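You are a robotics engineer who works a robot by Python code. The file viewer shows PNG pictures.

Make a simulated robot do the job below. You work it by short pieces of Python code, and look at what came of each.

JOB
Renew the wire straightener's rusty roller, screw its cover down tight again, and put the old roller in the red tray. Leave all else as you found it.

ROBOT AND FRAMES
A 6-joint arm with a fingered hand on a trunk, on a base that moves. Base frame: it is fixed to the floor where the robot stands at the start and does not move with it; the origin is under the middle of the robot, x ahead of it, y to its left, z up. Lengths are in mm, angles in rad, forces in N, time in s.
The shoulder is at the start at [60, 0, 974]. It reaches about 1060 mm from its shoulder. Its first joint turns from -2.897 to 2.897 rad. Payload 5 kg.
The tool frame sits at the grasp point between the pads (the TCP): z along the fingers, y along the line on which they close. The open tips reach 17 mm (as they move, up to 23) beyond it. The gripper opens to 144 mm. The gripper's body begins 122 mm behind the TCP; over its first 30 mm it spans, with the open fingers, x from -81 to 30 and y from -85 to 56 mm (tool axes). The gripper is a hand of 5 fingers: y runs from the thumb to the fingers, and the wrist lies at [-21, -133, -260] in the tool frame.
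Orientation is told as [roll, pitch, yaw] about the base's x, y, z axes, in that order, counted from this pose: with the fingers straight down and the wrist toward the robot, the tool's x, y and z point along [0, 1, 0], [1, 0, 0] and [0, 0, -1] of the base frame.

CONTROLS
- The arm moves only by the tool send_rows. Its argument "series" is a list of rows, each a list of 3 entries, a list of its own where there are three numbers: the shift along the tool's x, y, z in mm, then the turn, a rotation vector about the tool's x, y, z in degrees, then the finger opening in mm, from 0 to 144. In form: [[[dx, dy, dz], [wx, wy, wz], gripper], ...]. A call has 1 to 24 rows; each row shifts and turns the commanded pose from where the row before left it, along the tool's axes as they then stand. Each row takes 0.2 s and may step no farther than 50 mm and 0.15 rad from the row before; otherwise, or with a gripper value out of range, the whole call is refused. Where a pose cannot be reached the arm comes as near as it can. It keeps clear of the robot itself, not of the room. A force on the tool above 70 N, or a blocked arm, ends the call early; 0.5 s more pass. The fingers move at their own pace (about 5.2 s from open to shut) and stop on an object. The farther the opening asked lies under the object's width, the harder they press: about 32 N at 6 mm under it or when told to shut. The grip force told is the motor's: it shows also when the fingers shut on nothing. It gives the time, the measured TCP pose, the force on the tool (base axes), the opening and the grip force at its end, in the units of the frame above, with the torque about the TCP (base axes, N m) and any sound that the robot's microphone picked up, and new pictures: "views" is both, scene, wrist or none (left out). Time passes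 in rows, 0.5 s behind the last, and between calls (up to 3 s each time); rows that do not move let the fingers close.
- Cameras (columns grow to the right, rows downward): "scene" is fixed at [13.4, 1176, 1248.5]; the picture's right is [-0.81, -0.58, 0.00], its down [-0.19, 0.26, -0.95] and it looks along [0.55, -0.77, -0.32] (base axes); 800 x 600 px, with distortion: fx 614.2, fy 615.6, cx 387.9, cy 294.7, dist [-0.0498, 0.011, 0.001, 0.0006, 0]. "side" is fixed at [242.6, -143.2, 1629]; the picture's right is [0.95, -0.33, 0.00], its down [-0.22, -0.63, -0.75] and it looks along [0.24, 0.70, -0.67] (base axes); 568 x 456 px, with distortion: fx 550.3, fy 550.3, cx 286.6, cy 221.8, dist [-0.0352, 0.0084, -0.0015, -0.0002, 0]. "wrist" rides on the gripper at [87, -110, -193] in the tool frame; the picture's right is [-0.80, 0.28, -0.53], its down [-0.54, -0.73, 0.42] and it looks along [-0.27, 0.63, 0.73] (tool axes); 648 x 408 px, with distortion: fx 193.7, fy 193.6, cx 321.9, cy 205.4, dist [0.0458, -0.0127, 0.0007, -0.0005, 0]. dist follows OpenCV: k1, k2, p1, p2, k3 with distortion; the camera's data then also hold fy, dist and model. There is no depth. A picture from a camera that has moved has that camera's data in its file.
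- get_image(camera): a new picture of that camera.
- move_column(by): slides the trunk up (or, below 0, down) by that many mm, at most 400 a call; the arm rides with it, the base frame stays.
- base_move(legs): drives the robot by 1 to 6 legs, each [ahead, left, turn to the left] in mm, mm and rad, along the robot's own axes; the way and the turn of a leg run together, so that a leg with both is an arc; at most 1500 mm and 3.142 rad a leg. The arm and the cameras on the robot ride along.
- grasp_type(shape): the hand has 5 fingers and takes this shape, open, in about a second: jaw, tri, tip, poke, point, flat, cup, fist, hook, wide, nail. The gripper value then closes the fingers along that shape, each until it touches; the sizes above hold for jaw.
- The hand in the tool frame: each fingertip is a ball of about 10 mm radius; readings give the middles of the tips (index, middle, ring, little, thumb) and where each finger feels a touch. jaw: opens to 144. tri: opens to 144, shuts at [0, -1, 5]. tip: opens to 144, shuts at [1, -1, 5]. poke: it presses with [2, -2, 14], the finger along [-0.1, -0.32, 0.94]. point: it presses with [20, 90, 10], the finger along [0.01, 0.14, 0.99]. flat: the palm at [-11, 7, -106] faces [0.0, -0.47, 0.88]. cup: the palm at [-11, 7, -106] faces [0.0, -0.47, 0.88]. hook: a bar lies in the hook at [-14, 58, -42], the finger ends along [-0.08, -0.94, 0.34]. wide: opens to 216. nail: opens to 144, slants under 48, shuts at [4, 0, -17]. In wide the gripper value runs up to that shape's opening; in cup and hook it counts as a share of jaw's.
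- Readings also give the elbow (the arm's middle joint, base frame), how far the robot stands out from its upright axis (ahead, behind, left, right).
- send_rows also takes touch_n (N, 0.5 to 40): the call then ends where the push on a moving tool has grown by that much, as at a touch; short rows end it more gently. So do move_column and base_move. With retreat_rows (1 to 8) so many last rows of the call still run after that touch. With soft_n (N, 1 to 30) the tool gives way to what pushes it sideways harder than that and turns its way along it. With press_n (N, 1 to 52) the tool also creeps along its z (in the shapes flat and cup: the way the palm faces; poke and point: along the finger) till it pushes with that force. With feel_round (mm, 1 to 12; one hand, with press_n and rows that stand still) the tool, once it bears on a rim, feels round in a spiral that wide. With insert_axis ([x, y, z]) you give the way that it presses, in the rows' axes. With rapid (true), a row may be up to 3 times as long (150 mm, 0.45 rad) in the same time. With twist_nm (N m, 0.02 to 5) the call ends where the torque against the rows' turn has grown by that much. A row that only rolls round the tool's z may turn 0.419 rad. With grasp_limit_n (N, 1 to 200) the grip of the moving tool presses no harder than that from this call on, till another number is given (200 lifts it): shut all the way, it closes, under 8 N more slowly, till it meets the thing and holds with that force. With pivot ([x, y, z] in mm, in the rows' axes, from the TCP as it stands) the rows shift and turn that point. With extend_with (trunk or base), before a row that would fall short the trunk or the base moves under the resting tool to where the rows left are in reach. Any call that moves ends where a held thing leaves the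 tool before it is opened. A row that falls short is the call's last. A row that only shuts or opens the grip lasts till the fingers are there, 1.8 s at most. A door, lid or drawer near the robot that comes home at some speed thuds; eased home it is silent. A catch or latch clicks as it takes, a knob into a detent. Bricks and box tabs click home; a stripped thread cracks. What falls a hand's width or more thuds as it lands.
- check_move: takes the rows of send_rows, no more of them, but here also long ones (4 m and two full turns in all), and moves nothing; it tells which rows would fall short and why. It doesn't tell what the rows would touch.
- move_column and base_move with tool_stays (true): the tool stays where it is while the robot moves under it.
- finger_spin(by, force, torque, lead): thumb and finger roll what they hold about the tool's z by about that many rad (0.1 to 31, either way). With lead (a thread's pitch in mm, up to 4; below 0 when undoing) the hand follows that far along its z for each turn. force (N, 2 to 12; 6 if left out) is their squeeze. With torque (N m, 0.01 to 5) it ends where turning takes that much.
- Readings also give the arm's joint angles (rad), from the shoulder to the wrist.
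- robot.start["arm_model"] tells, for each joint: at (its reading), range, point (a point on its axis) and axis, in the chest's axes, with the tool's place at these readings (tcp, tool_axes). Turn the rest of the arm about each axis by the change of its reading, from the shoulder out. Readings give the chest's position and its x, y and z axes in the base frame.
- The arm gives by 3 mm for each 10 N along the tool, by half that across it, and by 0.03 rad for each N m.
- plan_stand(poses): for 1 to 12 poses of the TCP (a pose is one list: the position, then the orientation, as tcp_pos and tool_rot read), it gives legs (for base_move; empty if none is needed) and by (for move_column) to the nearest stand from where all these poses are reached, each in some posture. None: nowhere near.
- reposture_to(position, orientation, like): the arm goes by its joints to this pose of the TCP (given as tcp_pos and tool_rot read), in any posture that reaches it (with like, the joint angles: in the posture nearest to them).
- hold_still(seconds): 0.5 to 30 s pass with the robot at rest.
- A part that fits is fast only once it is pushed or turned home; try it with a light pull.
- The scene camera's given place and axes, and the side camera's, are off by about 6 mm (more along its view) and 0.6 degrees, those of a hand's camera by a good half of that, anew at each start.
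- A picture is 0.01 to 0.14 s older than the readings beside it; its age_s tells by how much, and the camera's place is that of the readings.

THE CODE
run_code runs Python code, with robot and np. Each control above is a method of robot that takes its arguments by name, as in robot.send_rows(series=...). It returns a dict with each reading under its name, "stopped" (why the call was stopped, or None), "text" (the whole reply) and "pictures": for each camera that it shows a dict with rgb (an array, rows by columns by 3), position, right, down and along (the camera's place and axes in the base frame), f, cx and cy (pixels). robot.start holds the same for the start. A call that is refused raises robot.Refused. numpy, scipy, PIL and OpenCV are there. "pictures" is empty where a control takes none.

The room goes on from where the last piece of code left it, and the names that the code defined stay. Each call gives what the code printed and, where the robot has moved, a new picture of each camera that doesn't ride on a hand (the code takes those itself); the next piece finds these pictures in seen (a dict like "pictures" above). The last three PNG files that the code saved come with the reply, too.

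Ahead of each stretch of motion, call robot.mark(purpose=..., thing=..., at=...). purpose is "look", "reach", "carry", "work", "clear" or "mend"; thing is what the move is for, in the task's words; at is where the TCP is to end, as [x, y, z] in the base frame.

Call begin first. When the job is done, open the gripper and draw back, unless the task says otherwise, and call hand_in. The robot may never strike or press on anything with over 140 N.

Request:
begin()

```text
The code runs in /workdir/runs/start0.
clock: 0.0
tcp_pos: [106.9, 443.4, 975.3]
tool_rot: [-0.002, -0.001, -0.001]
contact_force: [-0.3, -0.1, -0.6]
moment: [-0.04, -0.01, -0.01]
grip_width: 143.8
grip_force: 0.0
shape: jaw
fingertips: [[8.1, 81.2, 4.3], [-16.3, 82.5, 5.7], [-39.4, 82.7, 0.1], [-61.2, 80.5, -25.4], [0.2, -83.2, 2.9]]
joint angles: [-1.775, -0.031, 0.0, 1.925, -1.164, 1.721, 1.4]
elbow: [53.9, 27.0, 1327.7]
trunk travel left (down, up): [-383.0, 207.0]
robot x, y, heading: [-1.8, 3.2, 0.001]
stands out: [319.0, 319.0, 549.0, 319.0]
chest position: [-0.1, 1.6, 974.1]
chest axes: [[1.0, 0.0, 0.0005], [0.0, 1.0, -0.0014], [-0.0005, 0.0014, 1.0]]
at 0 s; pictures: scene, side
```

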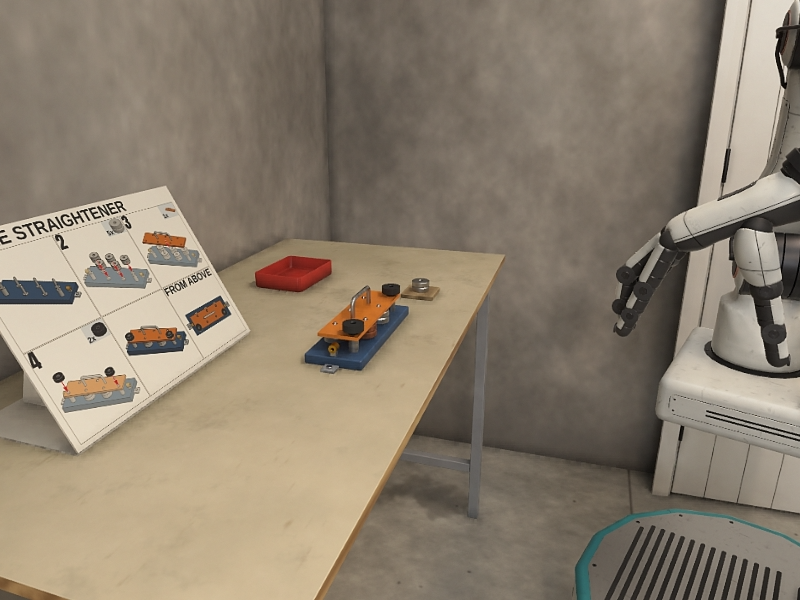

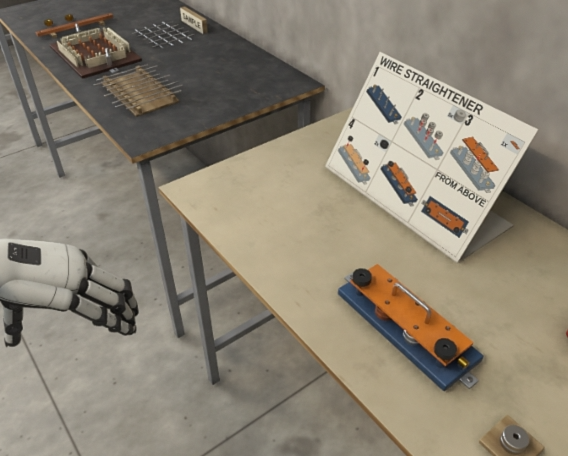

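```python
from PIL import Image
import cv2, json
print(robot.start.keys())
print(robot.start['text'])
print(robot.start['arm_model'])
for k,p in robot.start['pictures'].items():
    print(k,{a:(b if a!='rgb' else b.shape) for a,b in p.items()})
def crop(p,box,s,name):
    im=Image.fromarray(p['rgb'] if isinstance(p,dict) else p).crop(box)
    im=im.resize((int(im.width*s),int(im.height*s)),Image.LANCZOS); im.save(name)
S0=robot.start['pictures']
crop(S0['scene'],(240,230,460,400),5,'a.png')
crop(S0['scene'],(0,170,270,460),4,'b.png')
crop(S0['side'],(320,240,568,456),5,'c.png')
```

```text
dict_keys(['stopped', 'text', 'clock', 'tcp_pos', 'tool_rot', 'contact_force', 'moment', 'grip_width', 'grip_force', 'shape', 'fingertips', 'joint angles', 'elbow', 'trunk travel left (down, up)', 'robot x, y, heading', 'stands out', 'chest position', 'chest axes', 'pictures', 'arm_model'])
clock: 0.0
tcp_pos: [106.9, 443.4, 975.3]
tool_rot: [-0.002, -0.001, -0.001]
contact_force: [-0.3, -0.1, -0.6]
moment: [-0.04, -0.01, -0.01]
grip_width: 143.8
grip_force: 0.0
shape: jaw
fingertips: [[8.1, 81.2, 4.3], [-16.3, 82.5, 5.7], [-39.4, 82.7, 0.1], [-61.2, 80.5, -25.4], [0.2, -83.2, 2.9]]
joint angles: [-1.775, -0.031, 0.0, 1.925, -1.164, 1.721, 1.4]
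elbow: [53.9, 27.0, 1327.7]
trunk travel left (down, up): [-383.0, 207.0]
robot x, y, heading: [-1.8, 3.2, 0.001]
stands out: [319.0, 319.0, 549.0, 319.0]
chest position: [-0.1, 1.6, 974.1]
chest axes: [[1.0, 0.0, 0.0005], [0.0, 1.0, -0.0014], [-0.0005, 0.0014, 1.0]]
{'at': [-1.77465, -0.03054, 0.0, 1.92457, -1.16361, 1.72002, 1.39975], 'range': [[-2.86234, 2.86234], [-1.46608, 2.05949], [0.0, 0.0], [0.03491, 2.56563], [-2.86234, 2.86234], [-2.86234, 2.86234], [-3.00197, 3.00197]], 'point': [[60.4, -1.2, -171.4], [60.5, -1.4, 0.2], [61.2, -4.7, 106.3], [54.9, 25.8, 355.0], [27.2, 159.9, 350.6], [-26.4, 419.1, 262.5], [15.7, 419.2, 206.5]], 'axis': [[-0.0005, 0.0014, -1.0], [-0.9793, -0.2024, 0.0002], [0.0, 0.0, 0.0], [-0.9793, -0.2024, 0.0002], [-0.1921, 0.9291, -0.3161], [-0.3812, 0.1491, -0.9124], [0.6012, 0.0016, -0.7991]], 'slides': [False, False, False, False, False, False, False], 'tcp': [106.7, 440.9, 2.2], 'tool_axes': [[-0.0002, 1.0, 0.0019], [1.0, 0.0002, -0.0008], [-0.0008, 0.0019, -1.0]]}
scene {'position': array([  13.4, 1176. , 1248.5]), 'right': array([-0.8142, -0.5806,  0.    ]), 'down': array([-0.1865,  0.2615, -0.947 ]), 'along': array([ 0.5499, -0.771 , -0.3212]), 'f': 614.2, 'cx': 387.9, 'cy': 294.7, 'fy': 615.6, 'dist': array([-0.0498,  0.011 ,  0.001 ,  0.0006,  0.    ]), 'model': 'radial', 'age_s': 0.055, 'rgb': (600, 800, 3)}
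wrist {'position': array([  -3.8,  531.9, 1167.9]), 'right': array([ 0.2846, -0.796 ,  0.5341]), 'down': array([-0.7254, -0.5431, -0.4229]), 'along': array([ 0.6266, -0.2671, -0.7321]), 'f': 193.7, 'cx': 321.9, 'cy': 205.4, 'fy': 193.6, 'dist': array([ 0.0458, -0.0127,  0.0007, -0.0005,  0.    ]), 'model': 'radial', 'age_s': 0.039, 'rgb': (408, 648, 3)}
side {'position': array([ 242.6, -143.2, 1629. ]), 'right': array([ 0.9452, -0.3264,  0.    ]), 'down': array([-0.2175, -0.6297, -0.7458]), 'along': array([ 0.2434,  0.7049, -0.6662]), 'f': 550.3, 'cx': 286.6, 'cy': 221.8, 'fy': 550.3, 'dist': array([-0.0352,  0.0084, -0.0015, -0.0002,  0.    ]), 'model': 'radial', 'age_s': 0.022, 'rgb': (456, 568, 3)}
at 0 s; pictures: a.png, b.png, c.png
```

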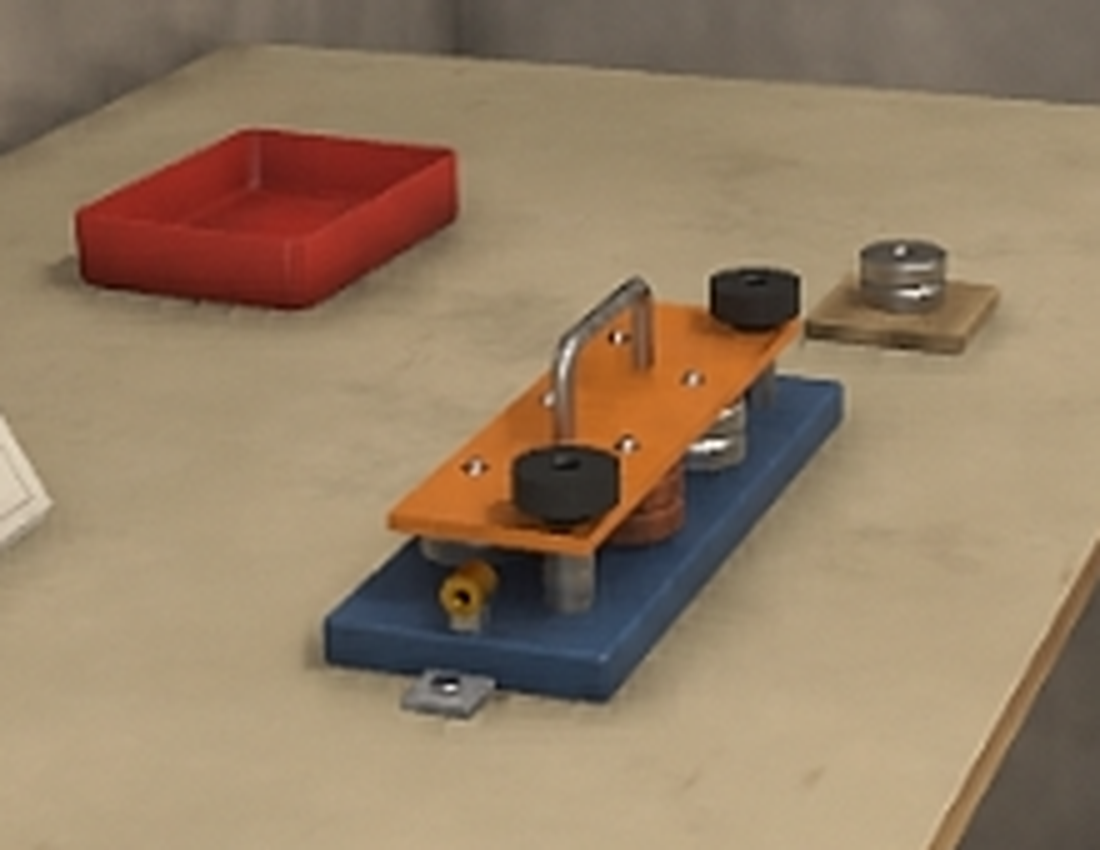

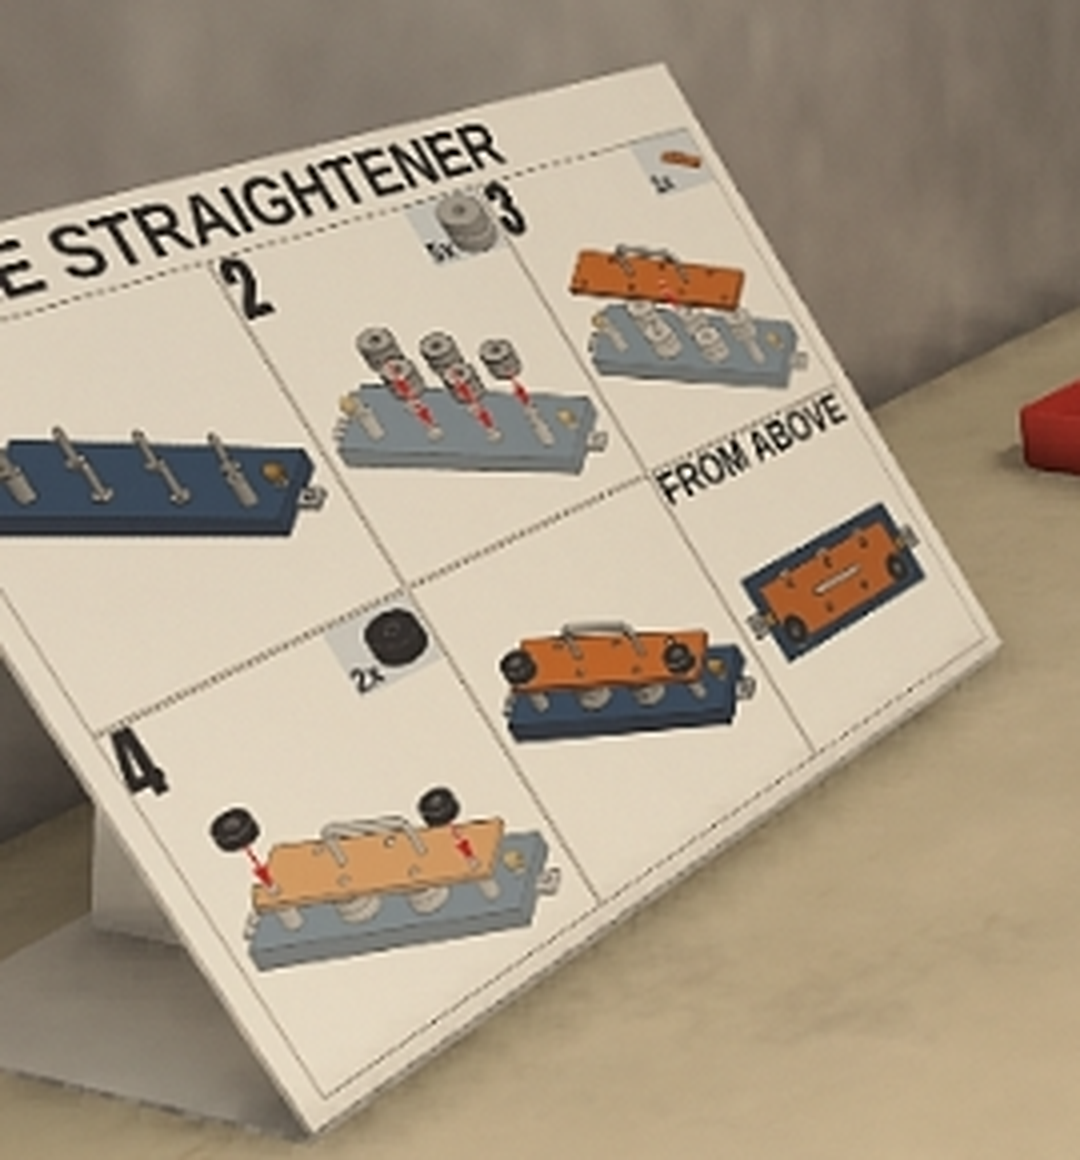

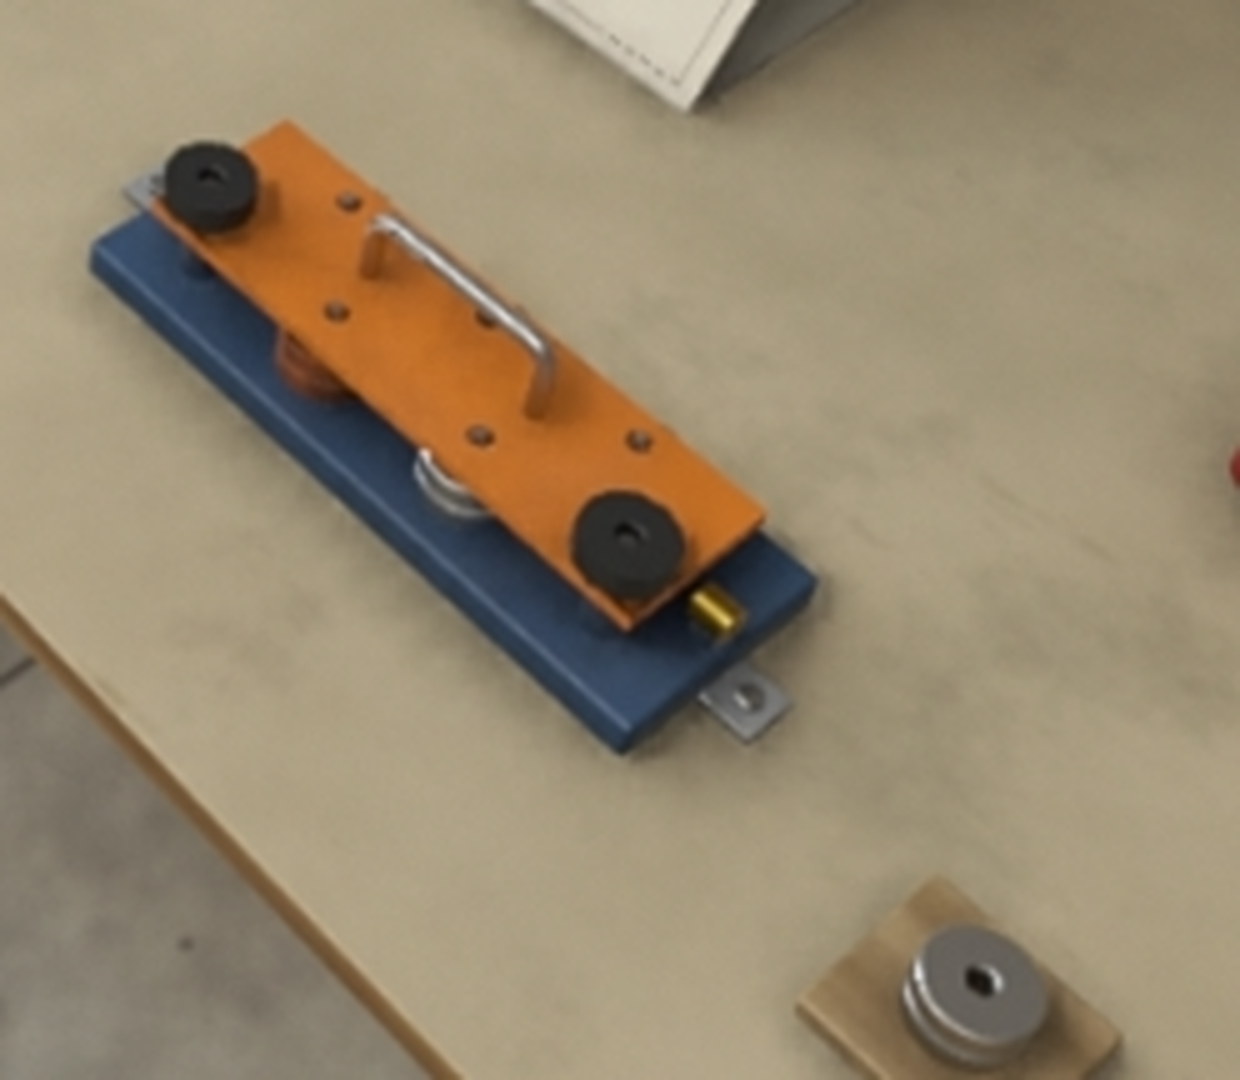

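```python
from scipy.spatial.transform import Rotation as Rot
from scipy.optimize import least_squares
np.set_printoptions(precision=2,suppress=True,linewidth=150)
def K(p): return np.array([[p['f'],0,p['cx']],[0,p.get('fy',p['f']),p['cy']],[0,0,1.]])
def camR(p):
    M=np.array([p['right'],p['down'],p['along']],float); u,s,vt=np.linalg.svd(M); return u@vt
def ray(p,uv):
    n=cv2.undistortPointsIter(np.array([[uv]],float),K(p),np.array(p['dist'],float),None,None,(3,100,1e-9))[0,0]
    d=camR(p).T@np.array([n[0],n[1],1.]); return np.array(p['position'],float),d/np.linalg.norm(d)
def proj(p,X):
    X=np.atleast_2d(np.array(X,float)); Xc=(X-p['position'])@camR(p).T
    uv,_=cv2.projectPoints(Xc,np.zeros(3),np.zeros(3),K(p),np.array(p['dist'],float)); uv=uv[:,0]
    return uv[0] if len(uv)==1 else uv
def tri(*obs):
    A=np.zeros((3,3));b=np.zeros(3);rs=[ray(p,uv) for p,uv in obs]
    for o,d in rs:
        M=np.eye(3)-np.outer(d,d);A+=M;b+=M@o
    X=np.linalg.solve(A,b); return X,np.array([np.linalg.norm(np.cross(X-o,d)) for o,d in rs])
def onz(p,uv,z):
    o,d=ray(p,uv); return o+d*(z-o[2])/d[2]
def un(box,s): return lambda x,y:(box[0]+(x+.5)/s-.5,box[1]+(y+.5)/s-.5)
a=un((240,230),5); c=un((320,240),5)
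pairs={'nutL':(a(566,461),c(211,176)),'nutR':(a(755,277),c(628,535)),
'h_rust':(a(627,444),c(336,311)),'h_f2':(a(693,379),c(481,435)),'h_b1':(a(474,467),c(348,201)),'h_b3':(a(618,338),c(639,440)),
'cov_BL':(a(389,516),c(288,120)),'cov_FL':(a(591,542),c(147,203)),'cov_FR':(a(803,319),c(628,622)),
'base_FL':(a(607,661),c(92,246)),'base_FR':(a(843,384),c(622,735)),'new':(a(902,251),c(981,980)),
'hand_footR':(a(644,367),c(535,411)),'hand_topL':(a(568,346),c(381,222)),'hand_topR':(a(638,285),c(546,355)),
'blockFL':(a(966,339),c(797,1003)),'blockBL':(a(806,320),c(938,876))}
for k,(u,v) in pairs.items():
    print(k,*tri((S0['scene'],u),(S0['side'],v)))
crop(S0['wrist'],(0,0,648,408),2,'a.png')
crop(S0['side'],(320,40,550,270),5,'b.png')
crop(S0['scene'],(590,130,800,400),4,'c.png')
```

```text
nutL [595.15 457.51 889.47] [0.11 0.11]
nutR [654.83 268.21 891.15] [0.34 0.34]
h_rust [617.49 397.22 871.95] [0.46 0.46]
h_f2 [638.74 330.94 872.19] [1.06 1.06]
h_b1 [646.23 443.83 871.53] [0.03 0.03]
h_b3 [688.56 310.99 872.42] [1.06 1.06]
cov_BL [643.98 489.75 869.89] [0.44 0.44]
cov_FL [576.37 468.9  869.77] [0.1 0.1]
cov_FR [646.87 249.03 871.4 ] [1.55 1.55]
base_FL [561.39 481.3  837.43] [0.4 0.4]
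base_FR [640.41 229.1  839.75] [0.67 0.67]
new [688.54 112.98 856.64] [1.57 1.57]
hand_footR [660.17 332.8  873.3 ] [1.58 1.58]
hand_topL [635.2  405.23 905.48] [0.55 0.55]
hand_topR [660.09 333.97 904.14] [0.01 0.01]
blockFL [644.3  133.4  831.99] [2.67 2.67]
blockBL [710.23 154.38 832.85] [1.94 1.94]
at 0 s; pictures: a.png, b.png, c.png
```

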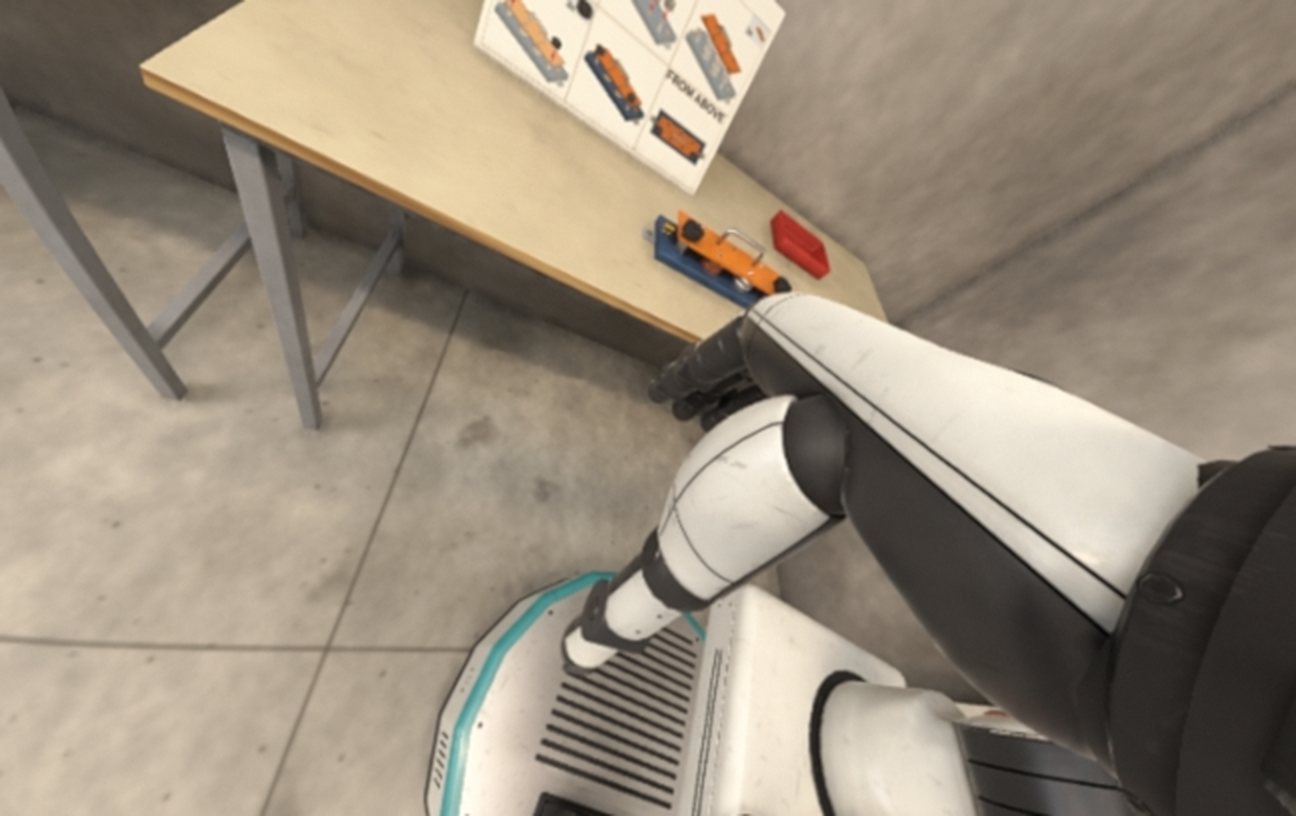

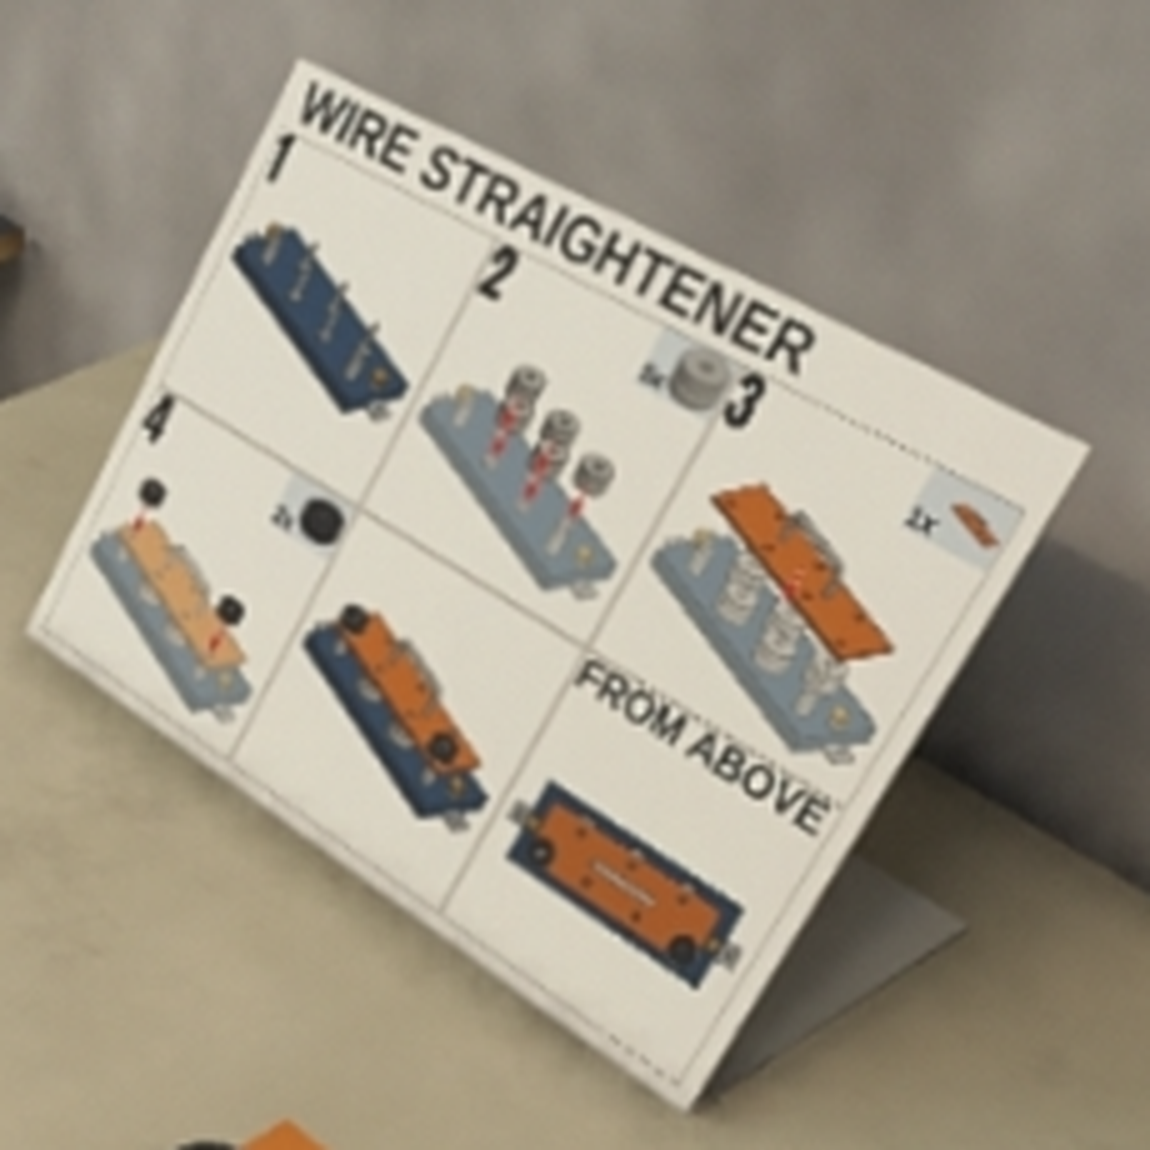

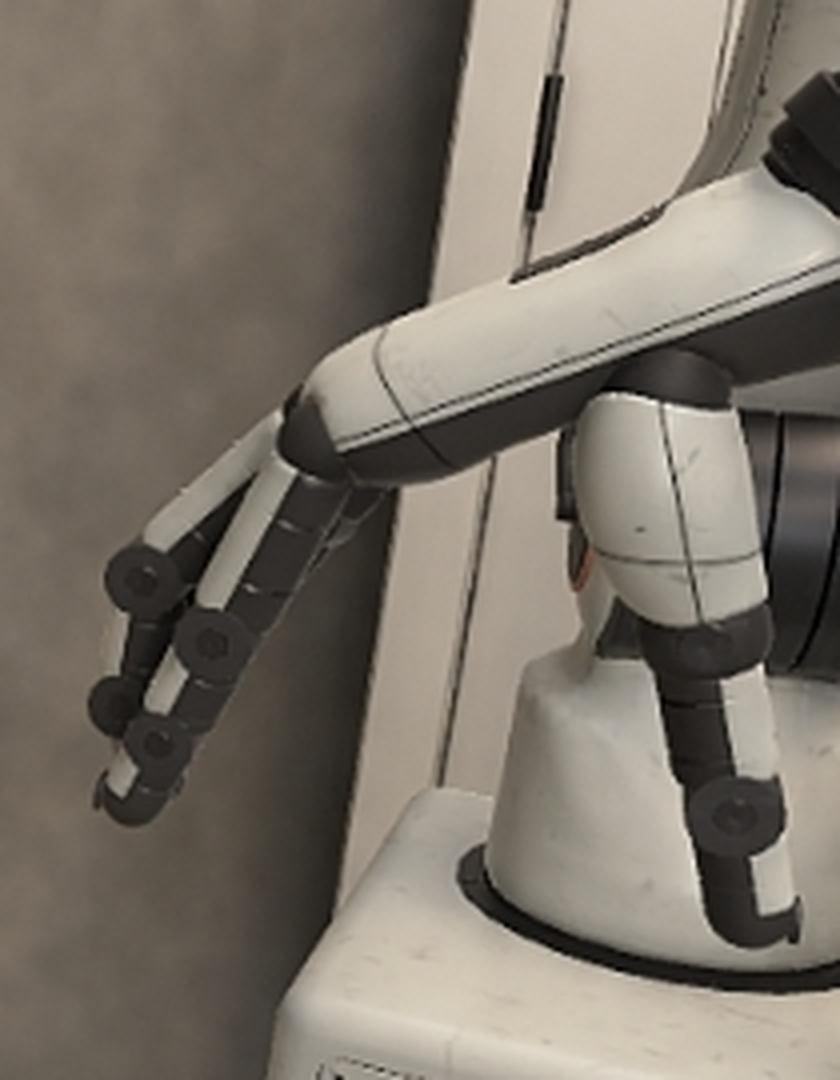

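```python
sc,sd,wr=S0['scene'],S0['side'],S0['wrist']
b=un((0,170),4); d=un((320,40),5); w2=un((0,0),2)
print('board BR',*tri((sc,b(1001,648)),(sd,d(688,1112))), proj(wr,tri((sc,b(1001,648)),(sd,d(688,1112)))[0]),w2(694,193))
print('board BL',*tri((sc,b(312,1135)),(sd,d(27,634))), proj(wr,tri((sc,b(312,1135)),(sd,d(27,634)))[0]),w2(475,45))
print('board TR',*tri((sc,b(665,63)),(sd,d(1091,447))))
print('base FL bottom',*tri((sc,a(607,702)),(sd,c(92,270))))
print('base FR bottom',*tri((sc,a(843,415)),(sd,c(622,756))))
zt=821
for uv in [(505,255),(290,239),(319,590),(420,410)]: print('table',onz(sc,uv,zt))
for uv in [(159,187),(388,455)]: print('table',onz(sd,uv,zt))
for uv in [a(82,283),a(305,309),a(457,217)]: print('tray bottom',onz(sc,uv,zt+3))
for uv in [a(77,213),a(303,238),a(457,150),a(245,129)]: print('tray top',onz(sc,uv,zt+38))
print(onz(sd,(566,333),zt+35))
print(proj(wr,[595.15,457.51,889.47]),w2(692,230),proj(wr,[654.83,268.21,891.15]),w2(782,286))
def circ(C,r,n=48): t=np.linspace(0,2*np.pi,n+1); return np.c_[C[0]+r*np.cos(t),C[1]+r*np.sin(t),np.full(n+1,C[2])]
def view(p,X,half,s,curves=(),pts=(),gam=1.0):
    u=proj(p,X); x0,y0=int(round(u[0]))-half,int(round(u[1]))-half
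    im=Image.fromarray(p['rgb']).crop((x0,y0,x0+2*half,y0+2*half)).resize((2*half*s,2*half*s),Image.BICUBIC)
    im=(255*(np.array(im)/255.)**gam).astype(np.uint8)
    T=lambda uv:((np.atleast_2d(uv)-[x0,y0]+.5)*s-.5)
    for cu in curves: cv2.polylines(im,[np.round(T(proj(p,cu))*16).astype(np.int32)],False,(0,255,0),1,cv2.LINE_AA,4)
    for q in pts: cv2.drawMarker(im,tuple(int(round(v)) for v in T(proj(p,q))[0]),(0,255,255),cv2.MARKER_CROSS,9,1)
    return im
def save(name,rows): Image.fromarray(np.vstack([np.hstack(r) for r in rows])).save(name)
NL=np.array([595.15,457.51,889.47]);NR=np.array([654.83,268.21,891.15]);NW=np.array([688.54,112.98,856.64])
save('a.png',[[view(p,X,20,10,[circ(X,r),circ(X-[0,0,h],r)],gam=.6) for X,r,h in [(NL,17,14),(NR,17,14),(NW,19,22)]] for p in (sc,sd)])
```

```text
board BR [822.87 476.81 825.56] [0.85 0.85] [345.97  99.14] (346.75, 96.25)
board BL [695.7  874.45 824.05] [1.95 1.95] [235.83  22.47] (237.25, 22.25)
board TR [ 962.42  522.67 1085.49] [0.2 0.2]
base FL bottom [562.08 481.14 823.12] [0.69 0.69]
base FR bottom [641.93 227.95 826.7 ] [1.61 1.61]
table [ 681.73 -302.05  821.  ]
table [1279.41  -99.38  821.  ]
table [315.82 859.11 821.  ]
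table [418.2  531.17 821.  ]
table [291.72 927.89 821.  ]
table [510.05 164.23 821.  ]
tray bottom [1016.31  280.78  824.  ]
tray bottom [908.8  249.63 824.  ]
tray bottom [945.53 104.48 824.  ]
tray top [1010.64  285.85  859.  ]
tray top [902.47 255.34 859.  ]
tray top [940.69 108.58 859.  ]
tray top [1050.19  139.18  859.  ]
[888.35 242.35 856.  ]
[348.3 115.3] (345.75, 114.75) [393.02 143.45] (390.75, 142.75)
at 0 s; pictures: a.png
```

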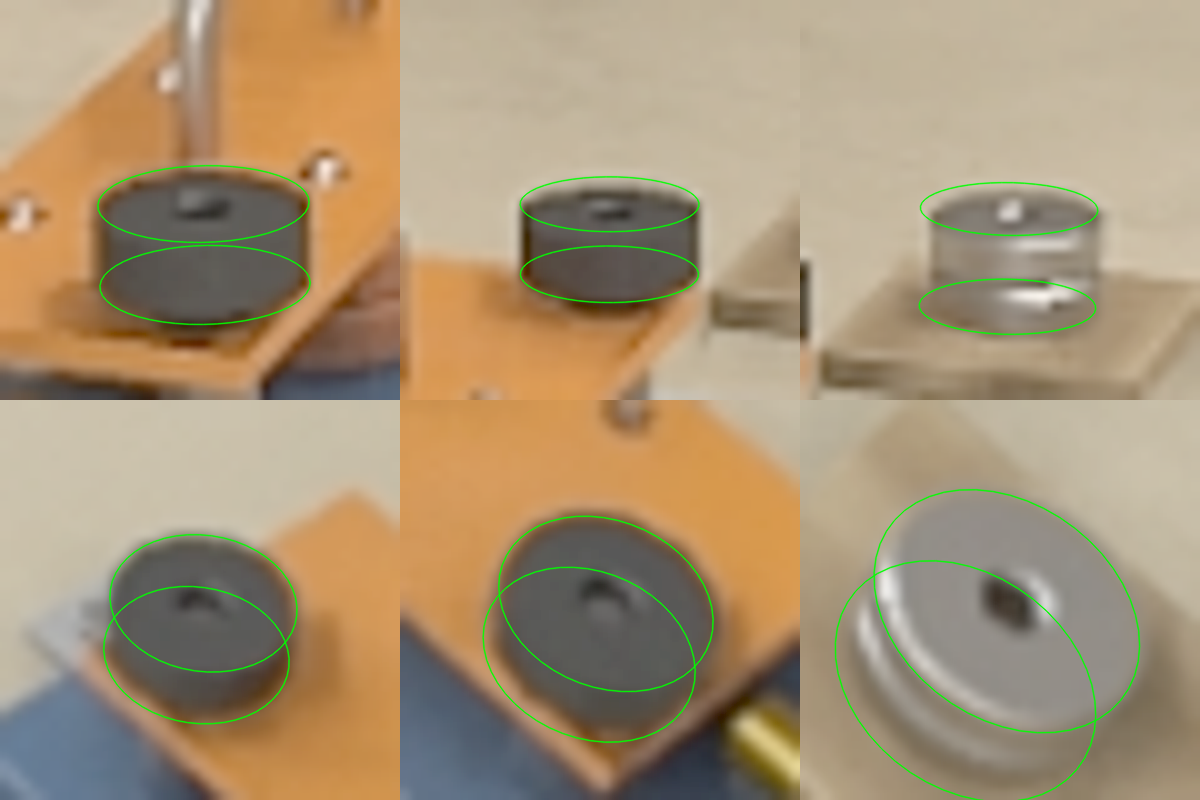

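```python
R0=np.array([[0,1,0],[1,0,0],[0,0,-1.]]).T
def Rm(rpy): return Rot.from_euler('xyz',rpy).as_matrix()@R0
YAW=np.radians(17.6)
U=np.array([np.sin(YAW),-np.cos(YAW),0]); V=np.array([np.cos(YAW),np.sin(YAW),0]); Z=np.array([0,0,1.])
for nm,P in [('all',[[595,457,885],[655,268,885],[648,370,905],[617,397,852],[688,113,846]]),('tray',[[965,190,842],[965,190,900]]),('tray2',[[945,185,842],[945,185,900]]),('cover',[[770,400,860]])]:
    print(nm,robot.plan_stand(poses=[list(map(float,p))+[0,0,float(YAW)] for p in P])['text'])
def rows_to(poses,p,R):
    rows=[]
    for P,Q,g in poses:
        rows.append([[float(x) for x in R.T@(P-p)],[float(x) for x in Rot.from_matrix(R.T@Q).as_rotvec(degrees=True)],float(g)]); p,R=P,Q
    return rows
p0=np.array(robot.start['tcp_pos']);Rs=Rm(robot.start['tool_rot']);RW=Rm([0,0,YAW])
r=robot.check_move(series=rows_to([(np.array(P,float),RW,60) for P in [[595,457,940],[595,457,885],[655,268,885],[770,400,860],[945,185,900],[945,185,842],[965,190,842],[688,113,846]]],p0,Rs))
print(r['text'])
```

```text
all legs: []
by: 0.0
tray legs: [[225.0, 0.0, 0.0]]
by: 0.0
tray2 legs: [[225.0, 0.0, 0.0]]
by: 0.0
cover legs: [[75.0, 75.0, 0.0]]
by: 0.0
would fall short: row 5, 6, 7 (row 5: the arm is stretched; short by 57.0 mm and 0.0 rad; another posture of the arm reaches the last pose; with extend_with the robot looks for a place from which the rows are in reach)
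fingertips at the last pose, as now bent (base frame): [[762.0, 146.0, 840.0], [771.0, 123.0, 839.0], [779.0, 101.0, 844.0], [782.0, 79.0, 870.0], [609.0, 88.0, 842.0]]
at 0 s; pictures: scene, side
```

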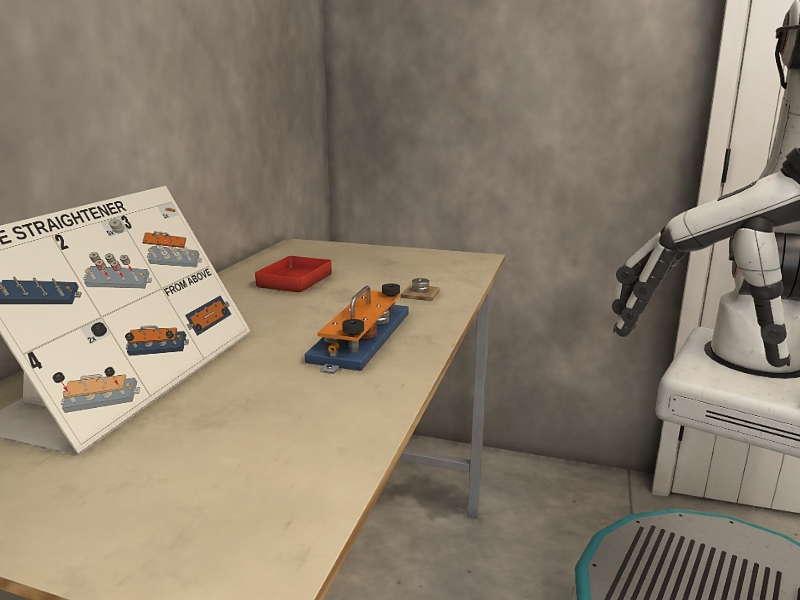

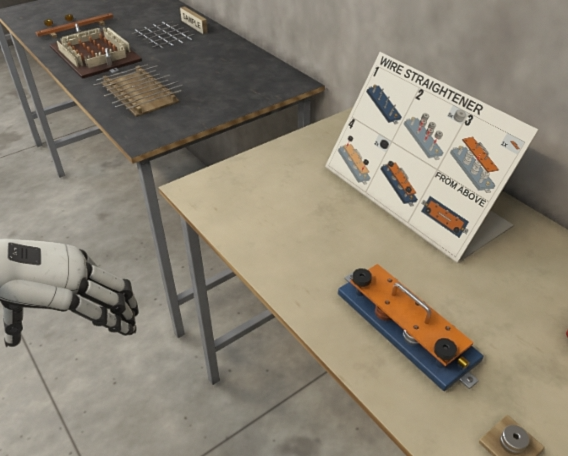

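```python
AM=robot.start['arm_model']; q0=np.array(AM['at'])
def fk(q):
    p=np.array(AM['tcp']);R=np.array(AM['tool_axes']).T
    for i in range(6,-1,-1):
        ax=np.array(AM['axis'][i]); 
        if not ax.any(): continue
        M=Rot.from_rotvec(ax/np.linalg.norm(ax)*(q[i]-q0[i])).as_matrix(); c0=np.array(AM['point'][i])
        p=c0+M@(p-c0);R=M@R
    return p,R
idx=[0,1,3,4,5,6]
def ik(P,Q,chest,qs):
    def f(x):
        q=np.zeros(7);q[idx]=x;p,R=fk(q)
        return np.r_[p+chest-P,200*Rot.from_matrix(R@Q.T).as_rotvec()]
    s=least_squares(f,np.array(qs)[idx]);q=np.zeros(7);q[idx]=s.x;return q,np.linalg.norm(s.fun)
for ch in ([130,20,974],[150,40,974]):
    print(ch);q=q0.copy();pp=p0+[ch[0],ch[1],0]
    for P in [[595,457,940],[595,457,885],[655,268,885],[648,370,905],[770,400,860],[617,397,850],[965,190,900],[965,190,842],[688,113,846],[540,570,835]]:
        P=np.array(P,float)
        for t in np.linspace(0,1,6): q,e=ik(pp+(P-pp)*t,RW,np.array(ch),q)
        pp=P;print(P,q,round(e,1))
```

```text
[130, 20, 974]
[595. 457. 940.] [-0.93  0.11  0.    1.85 -0.78  0.83  0.75] 0.0
[595. 457. 885.] [-0.93  0.17  0.    1.93 -0.85  0.7   0.91] 0.0
[655. 268. 885.] [-0.5  -0.04  0.    2.17 -0.43  0.46  0.33] 0.0
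[648. 370. 905.] [-0.71  0.07  0.    1.99 -0.65  0.61  0.61] 0.0
[770. 400. 860.] [-0.61  0.42  0.    1.65 -0.54  0.56  0.46] 0.0
[617. 397. 850.] [-0.81  0.13  0.    2.06 -0.85  0.53  0.93] 0.0
[965. 190. 900.] [-0.17  0.69  0.    1.12 -0.08  0.8  -0.42] 0.0
[965. 190. 842.] [-0.17  0.73  0.    1.2  -0.02  0.66 -0.41] 0.0
[688. 113. 846.] [-0.09 -0.02  0.    2.26  0.36  0.35 -0.7 ] 0.0
[540. 570. 835.] [-1.13  0.41  0.    1.74 -0.98  0.8   1.16] 0.0
[150, 40, 974]
[595. 457. 940.] [-0.94  0.04  0.    1.94 -0.79  0.82  0.78] 0.0
[595. 457. 885.] [-0.94  0.1   0.    2.02 -0.86  0.69  0.94] 0.0
[655. 268. 885.] [-0.48 -0.12  0.    2.25 -0.4   0.45  0.29] 0.0
[648. 370. 905.] [-0.71 -0.    0.    2.07 -0.65  0.6   0.61] 0.0
[770. 400. 860.] [-0.6   0.35  0.    1.75 -0.55  0.52  0.48] 0.0
[617. 397. 850.] [-0.81  0.06  0.    2.15 -0.86  0.52  0.96] 0.0
[965. 190. 900.] [-0.14  0.61  0.    1.25 -0.03  0.75 -0.46] 0.0
[965. 190. 842.] [-0.14  0.66  0.    1.32  0.04  0.62 -0.46] 0.0
[688. 113. 846.] [-0.04 -0.08  0.    2.32  0.44  0.36 -0.82] 0.0
[540. 570. 835.] [-1.15  0.34  0.    1.83 -1.01  0.79  1.21] 0.0
at 0 s; pictures: none, as the robot has not moved
```

```python
LOG=[];ST={'r':robot.start}
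def keep(r,show=True):
    ST['r']=r;LOG.append(r)
    if show: print('\n'.join(l for l in r['text'].split('\n') if not l.startswith(('elbow','trunk','stands','chest axes','robot x'))));print()
    return r
robot.mark(purpose='reach',thing="wire straightener's left cover nut",at=[237,463,975])
r=keep(robot.base_move(legs=[[130,20,0]])); print(r['robot x, y, heading'])
r=keep(robot.grasp_type(shape='tip'))
SN={}
def snap(name):
    d={}
    for cam in ('wrist','scene','side'):
        g=robot.get_image(camera=cam); d[cam]=g['pictures'][cam]
    d['g']=g; d['r']=ST['r']; SN[name]=d; return d
s=snap('s1'); print(s['g']['text'])
for k in ('wrist','scene','side'): print(k,s[k]['position'],s[k]['along'])
crop(s['wrist'],(0,0,648,408),2,'a.png')
```

```text
clock: 1.6
tcp_pos: [234.2, 463.8, 974.9]
tool_rot: [-0.002, -0.001, -0.001]
contact_force: [-0.3, -0.3, -0.1]
moment: [0.0, 0.0, -0.01]
grip_width: 143.7
grip_force: 0.1
shape: jaw
fingertips: [[8.1, 81.2, 4.3], [-16.3, 82.5, 5.7], [-39.4, 82.7, 0.1], [-61.2, 80.5, -25.4], [0.2, -83.2, 2.9]]
joint angles: [-1.775, -0.03, 0.0, 1.923, -1.164, 1.723, 1.398]
chest position: [127.1, 22.1, 972.8]

[129.5, 19.7, 0.001]
clock: 2.5
tcp_pos: [234.1, 463.8, 975.2]
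tool_rot: [-0.002, -0.001, -0.003]
contact_force: [-0.4, -0.2, 0.7]
moment: [0.0, -0.04, -0.01]
grip_width: 139.9
grip_force: 0.1
shape: tip
fingertips: [[1.1, 75.9, 5.9], [-12.6, -4.7, -63.9], [-35.5, -11.0, -72.0], [-51.8, -14.1, -79.3], [0.2, -83.2, 2.9]]
joint angles: [-1.775, -0.03, 0.0, 1.922, -1.164, 1.724, 1.398]
chest position: [127.2, 22.1, 972.8]

taken
wrist [ 124.1  550.7 1168.1] [ 0.63 -0.27 -0.73]
scene [  13.4 1176.  1248.5] [ 0.55 -0.77 -0.32]
side [ 242.6 -143.2 1629. ] [ 0.24  0.7  -0.67]
at 2 s; pictures: scene, side, a.png
```

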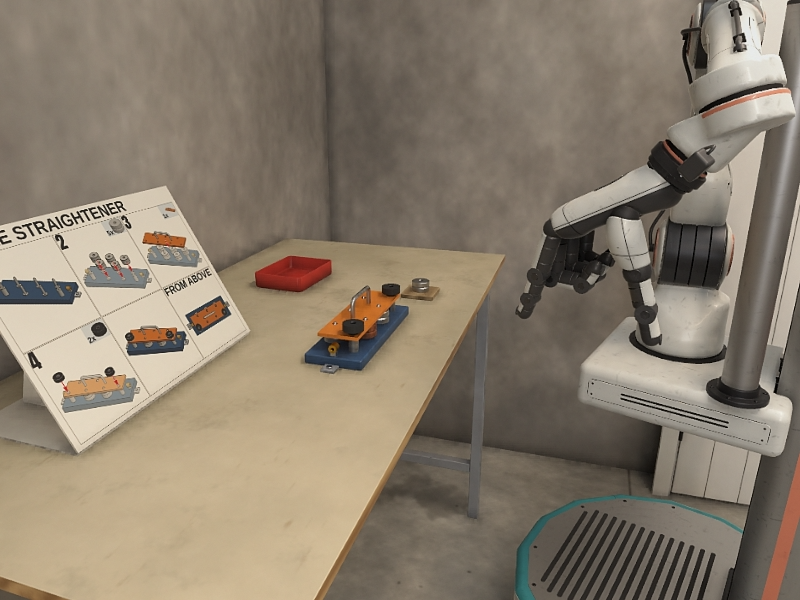

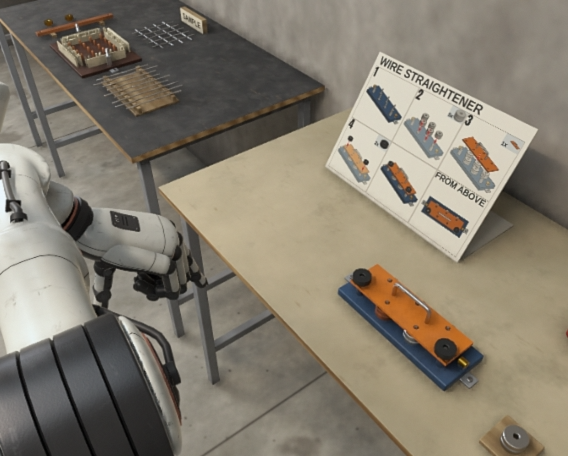

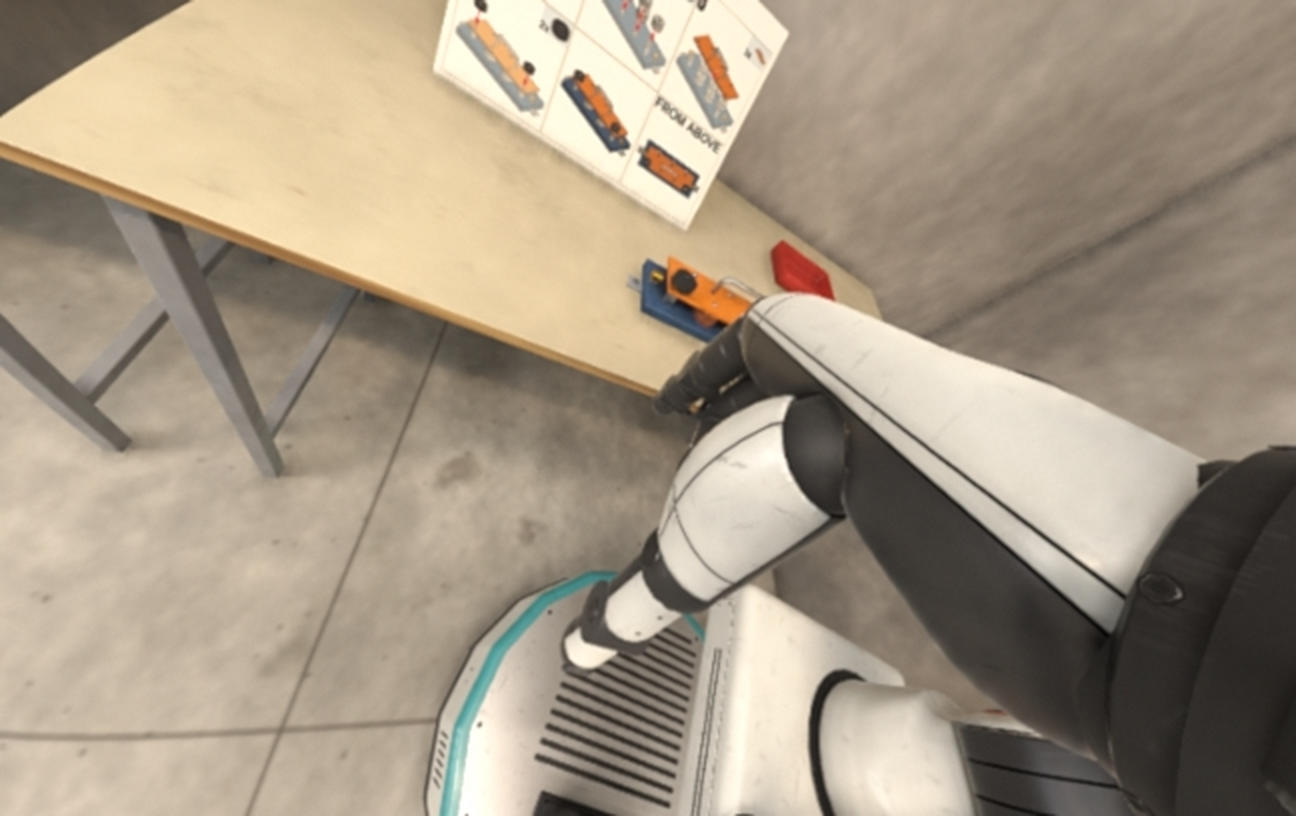

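```python
from scipy.spatial.transform import Slerp
def cur(): r=ST['r']; return np.array(r['tcp_pos'],float),Rm(r['tool_rot'])
def rounded(pts,rad):
    pts=[np.array(p,float) for p in pts];out=[pts[0]]
    for i in range(1,len(pts)-1):
        A,B,C=pts[i-1:i+2];la,lc=np.linalg.norm(A-B),np.linalg.norm(C-B)
        ra=min(rad,la*(.9 if i==1 else .5));rc=min(rad,lc*(.9 if i==len(pts)-2 else .5))
        P0=B+(A-B)/la*ra;P2=B+(C-B)/lc*rc
        for t in np.linspace(0,1,12): out.append((1-t)**2*P0+2*t*(1-t)*B+t*t*P2)
    out.append(pts[-1]);return np.array(out)
def plan(way,Q,g,n=None,rad=25,step=30):
    p,R=cur();c=rounded([p]+list(way),rad);s=np.r_[0,np.cumsum(np.linalg.norm(np.diff(c,axis=0),axis=1))]
    ang=np.linalg.norm(Rot.from_matrix(R.T@Q).as_rotvec())
    if n is None: n=int(min(24,max(2,np.ceil(s[-1]/step)+2,np.ceil(ang/.09))))
    t=np.arange(1,n+1)/n;e=.25*t+.75*(.5-.5*np.cos(np.pi*t))
    sl=Slerp([0,1],Rot.from_matrix([R,Q]))
    poses=[(np.array([np.interp(x*s[-1],s,c[:,k]) for k in range(3)]),sl(min(1,x)).as_matrix(),g) for x in e]
    return rows_to(poses,p,R)
def go(way,Q,g,n=None,rad=25,step=30,show=True,**kw):
    return keep(robot.send_rows(series=plan(way,Q,g,n,rad,step),**kw),show)
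robot.mark(purpose='reach',thing="wire straightener's left cover nut",at=[595,457,930])
go([[500,460,955]],Rm([0,0,YAW*.75]),58,n=10); snap('s2')
go([[595,457.5,930]],RW,58,n=6); snap('s3')
crop(SN['s2']['wrist'],(220,100,460,300),5,'a.png');crop(SN['s3']['wrist'],(200,120,440,320),5,'b.png')
```

```text
clock: 5.6
tcp_pos: [499.5, 460.9, 954.5]
tool_rot: [0.004, -0.003, 0.23]
contact_force: [-0.9, -0.6, 0.5]
moment: [0.03, 0.03, -0.02]
grip_width: 56.4
grip_force: 0.0
shape: tip
fingertips: [[0.2, 37.8, 6.4], [-13.0, -5.4, -66.6], [-35.5, -10.6, -77.9], [-51.1, -12.0, -88.2], [-0.4, -39.5, 4.3]]
joint angles: [-1.121, -0.019, 0.0, 1.962, -0.929, 1.011, 0.972]
joints allow a turn about the tool's z of: [2.094, -0.698]
chest position: [129.9, 22.1, 973.3]

clock: 7.1
tcp_pos: [596.6, 457.4, 929.2]
tool_rot: [-0.002, 0.008, 0.308]
contact_force: [0.1, 0.4, -0.3]
moment: [-0.02, 0.0, 0.02]
grip_width: 56.4
grip_force: 0.1
shape: tip
fingertips: [[0.2, 37.8, 6.4], [-13.0, -5.4, -66.6], [-35.5, -10.6, -77.9], [-51.1, -12.0, -88.2], [-0.4, -39.5, 4.3]]
joint angles: [-0.916, 0.122, 0.0, 1.861, -0.771, 0.803, 0.75]
joints allow a turn about the tool's z of: [1.92, -0.349]
chest position: [130.2, 22.2, 973.3]
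at 7 s; pictures: scene, side, a.png, b.png
```

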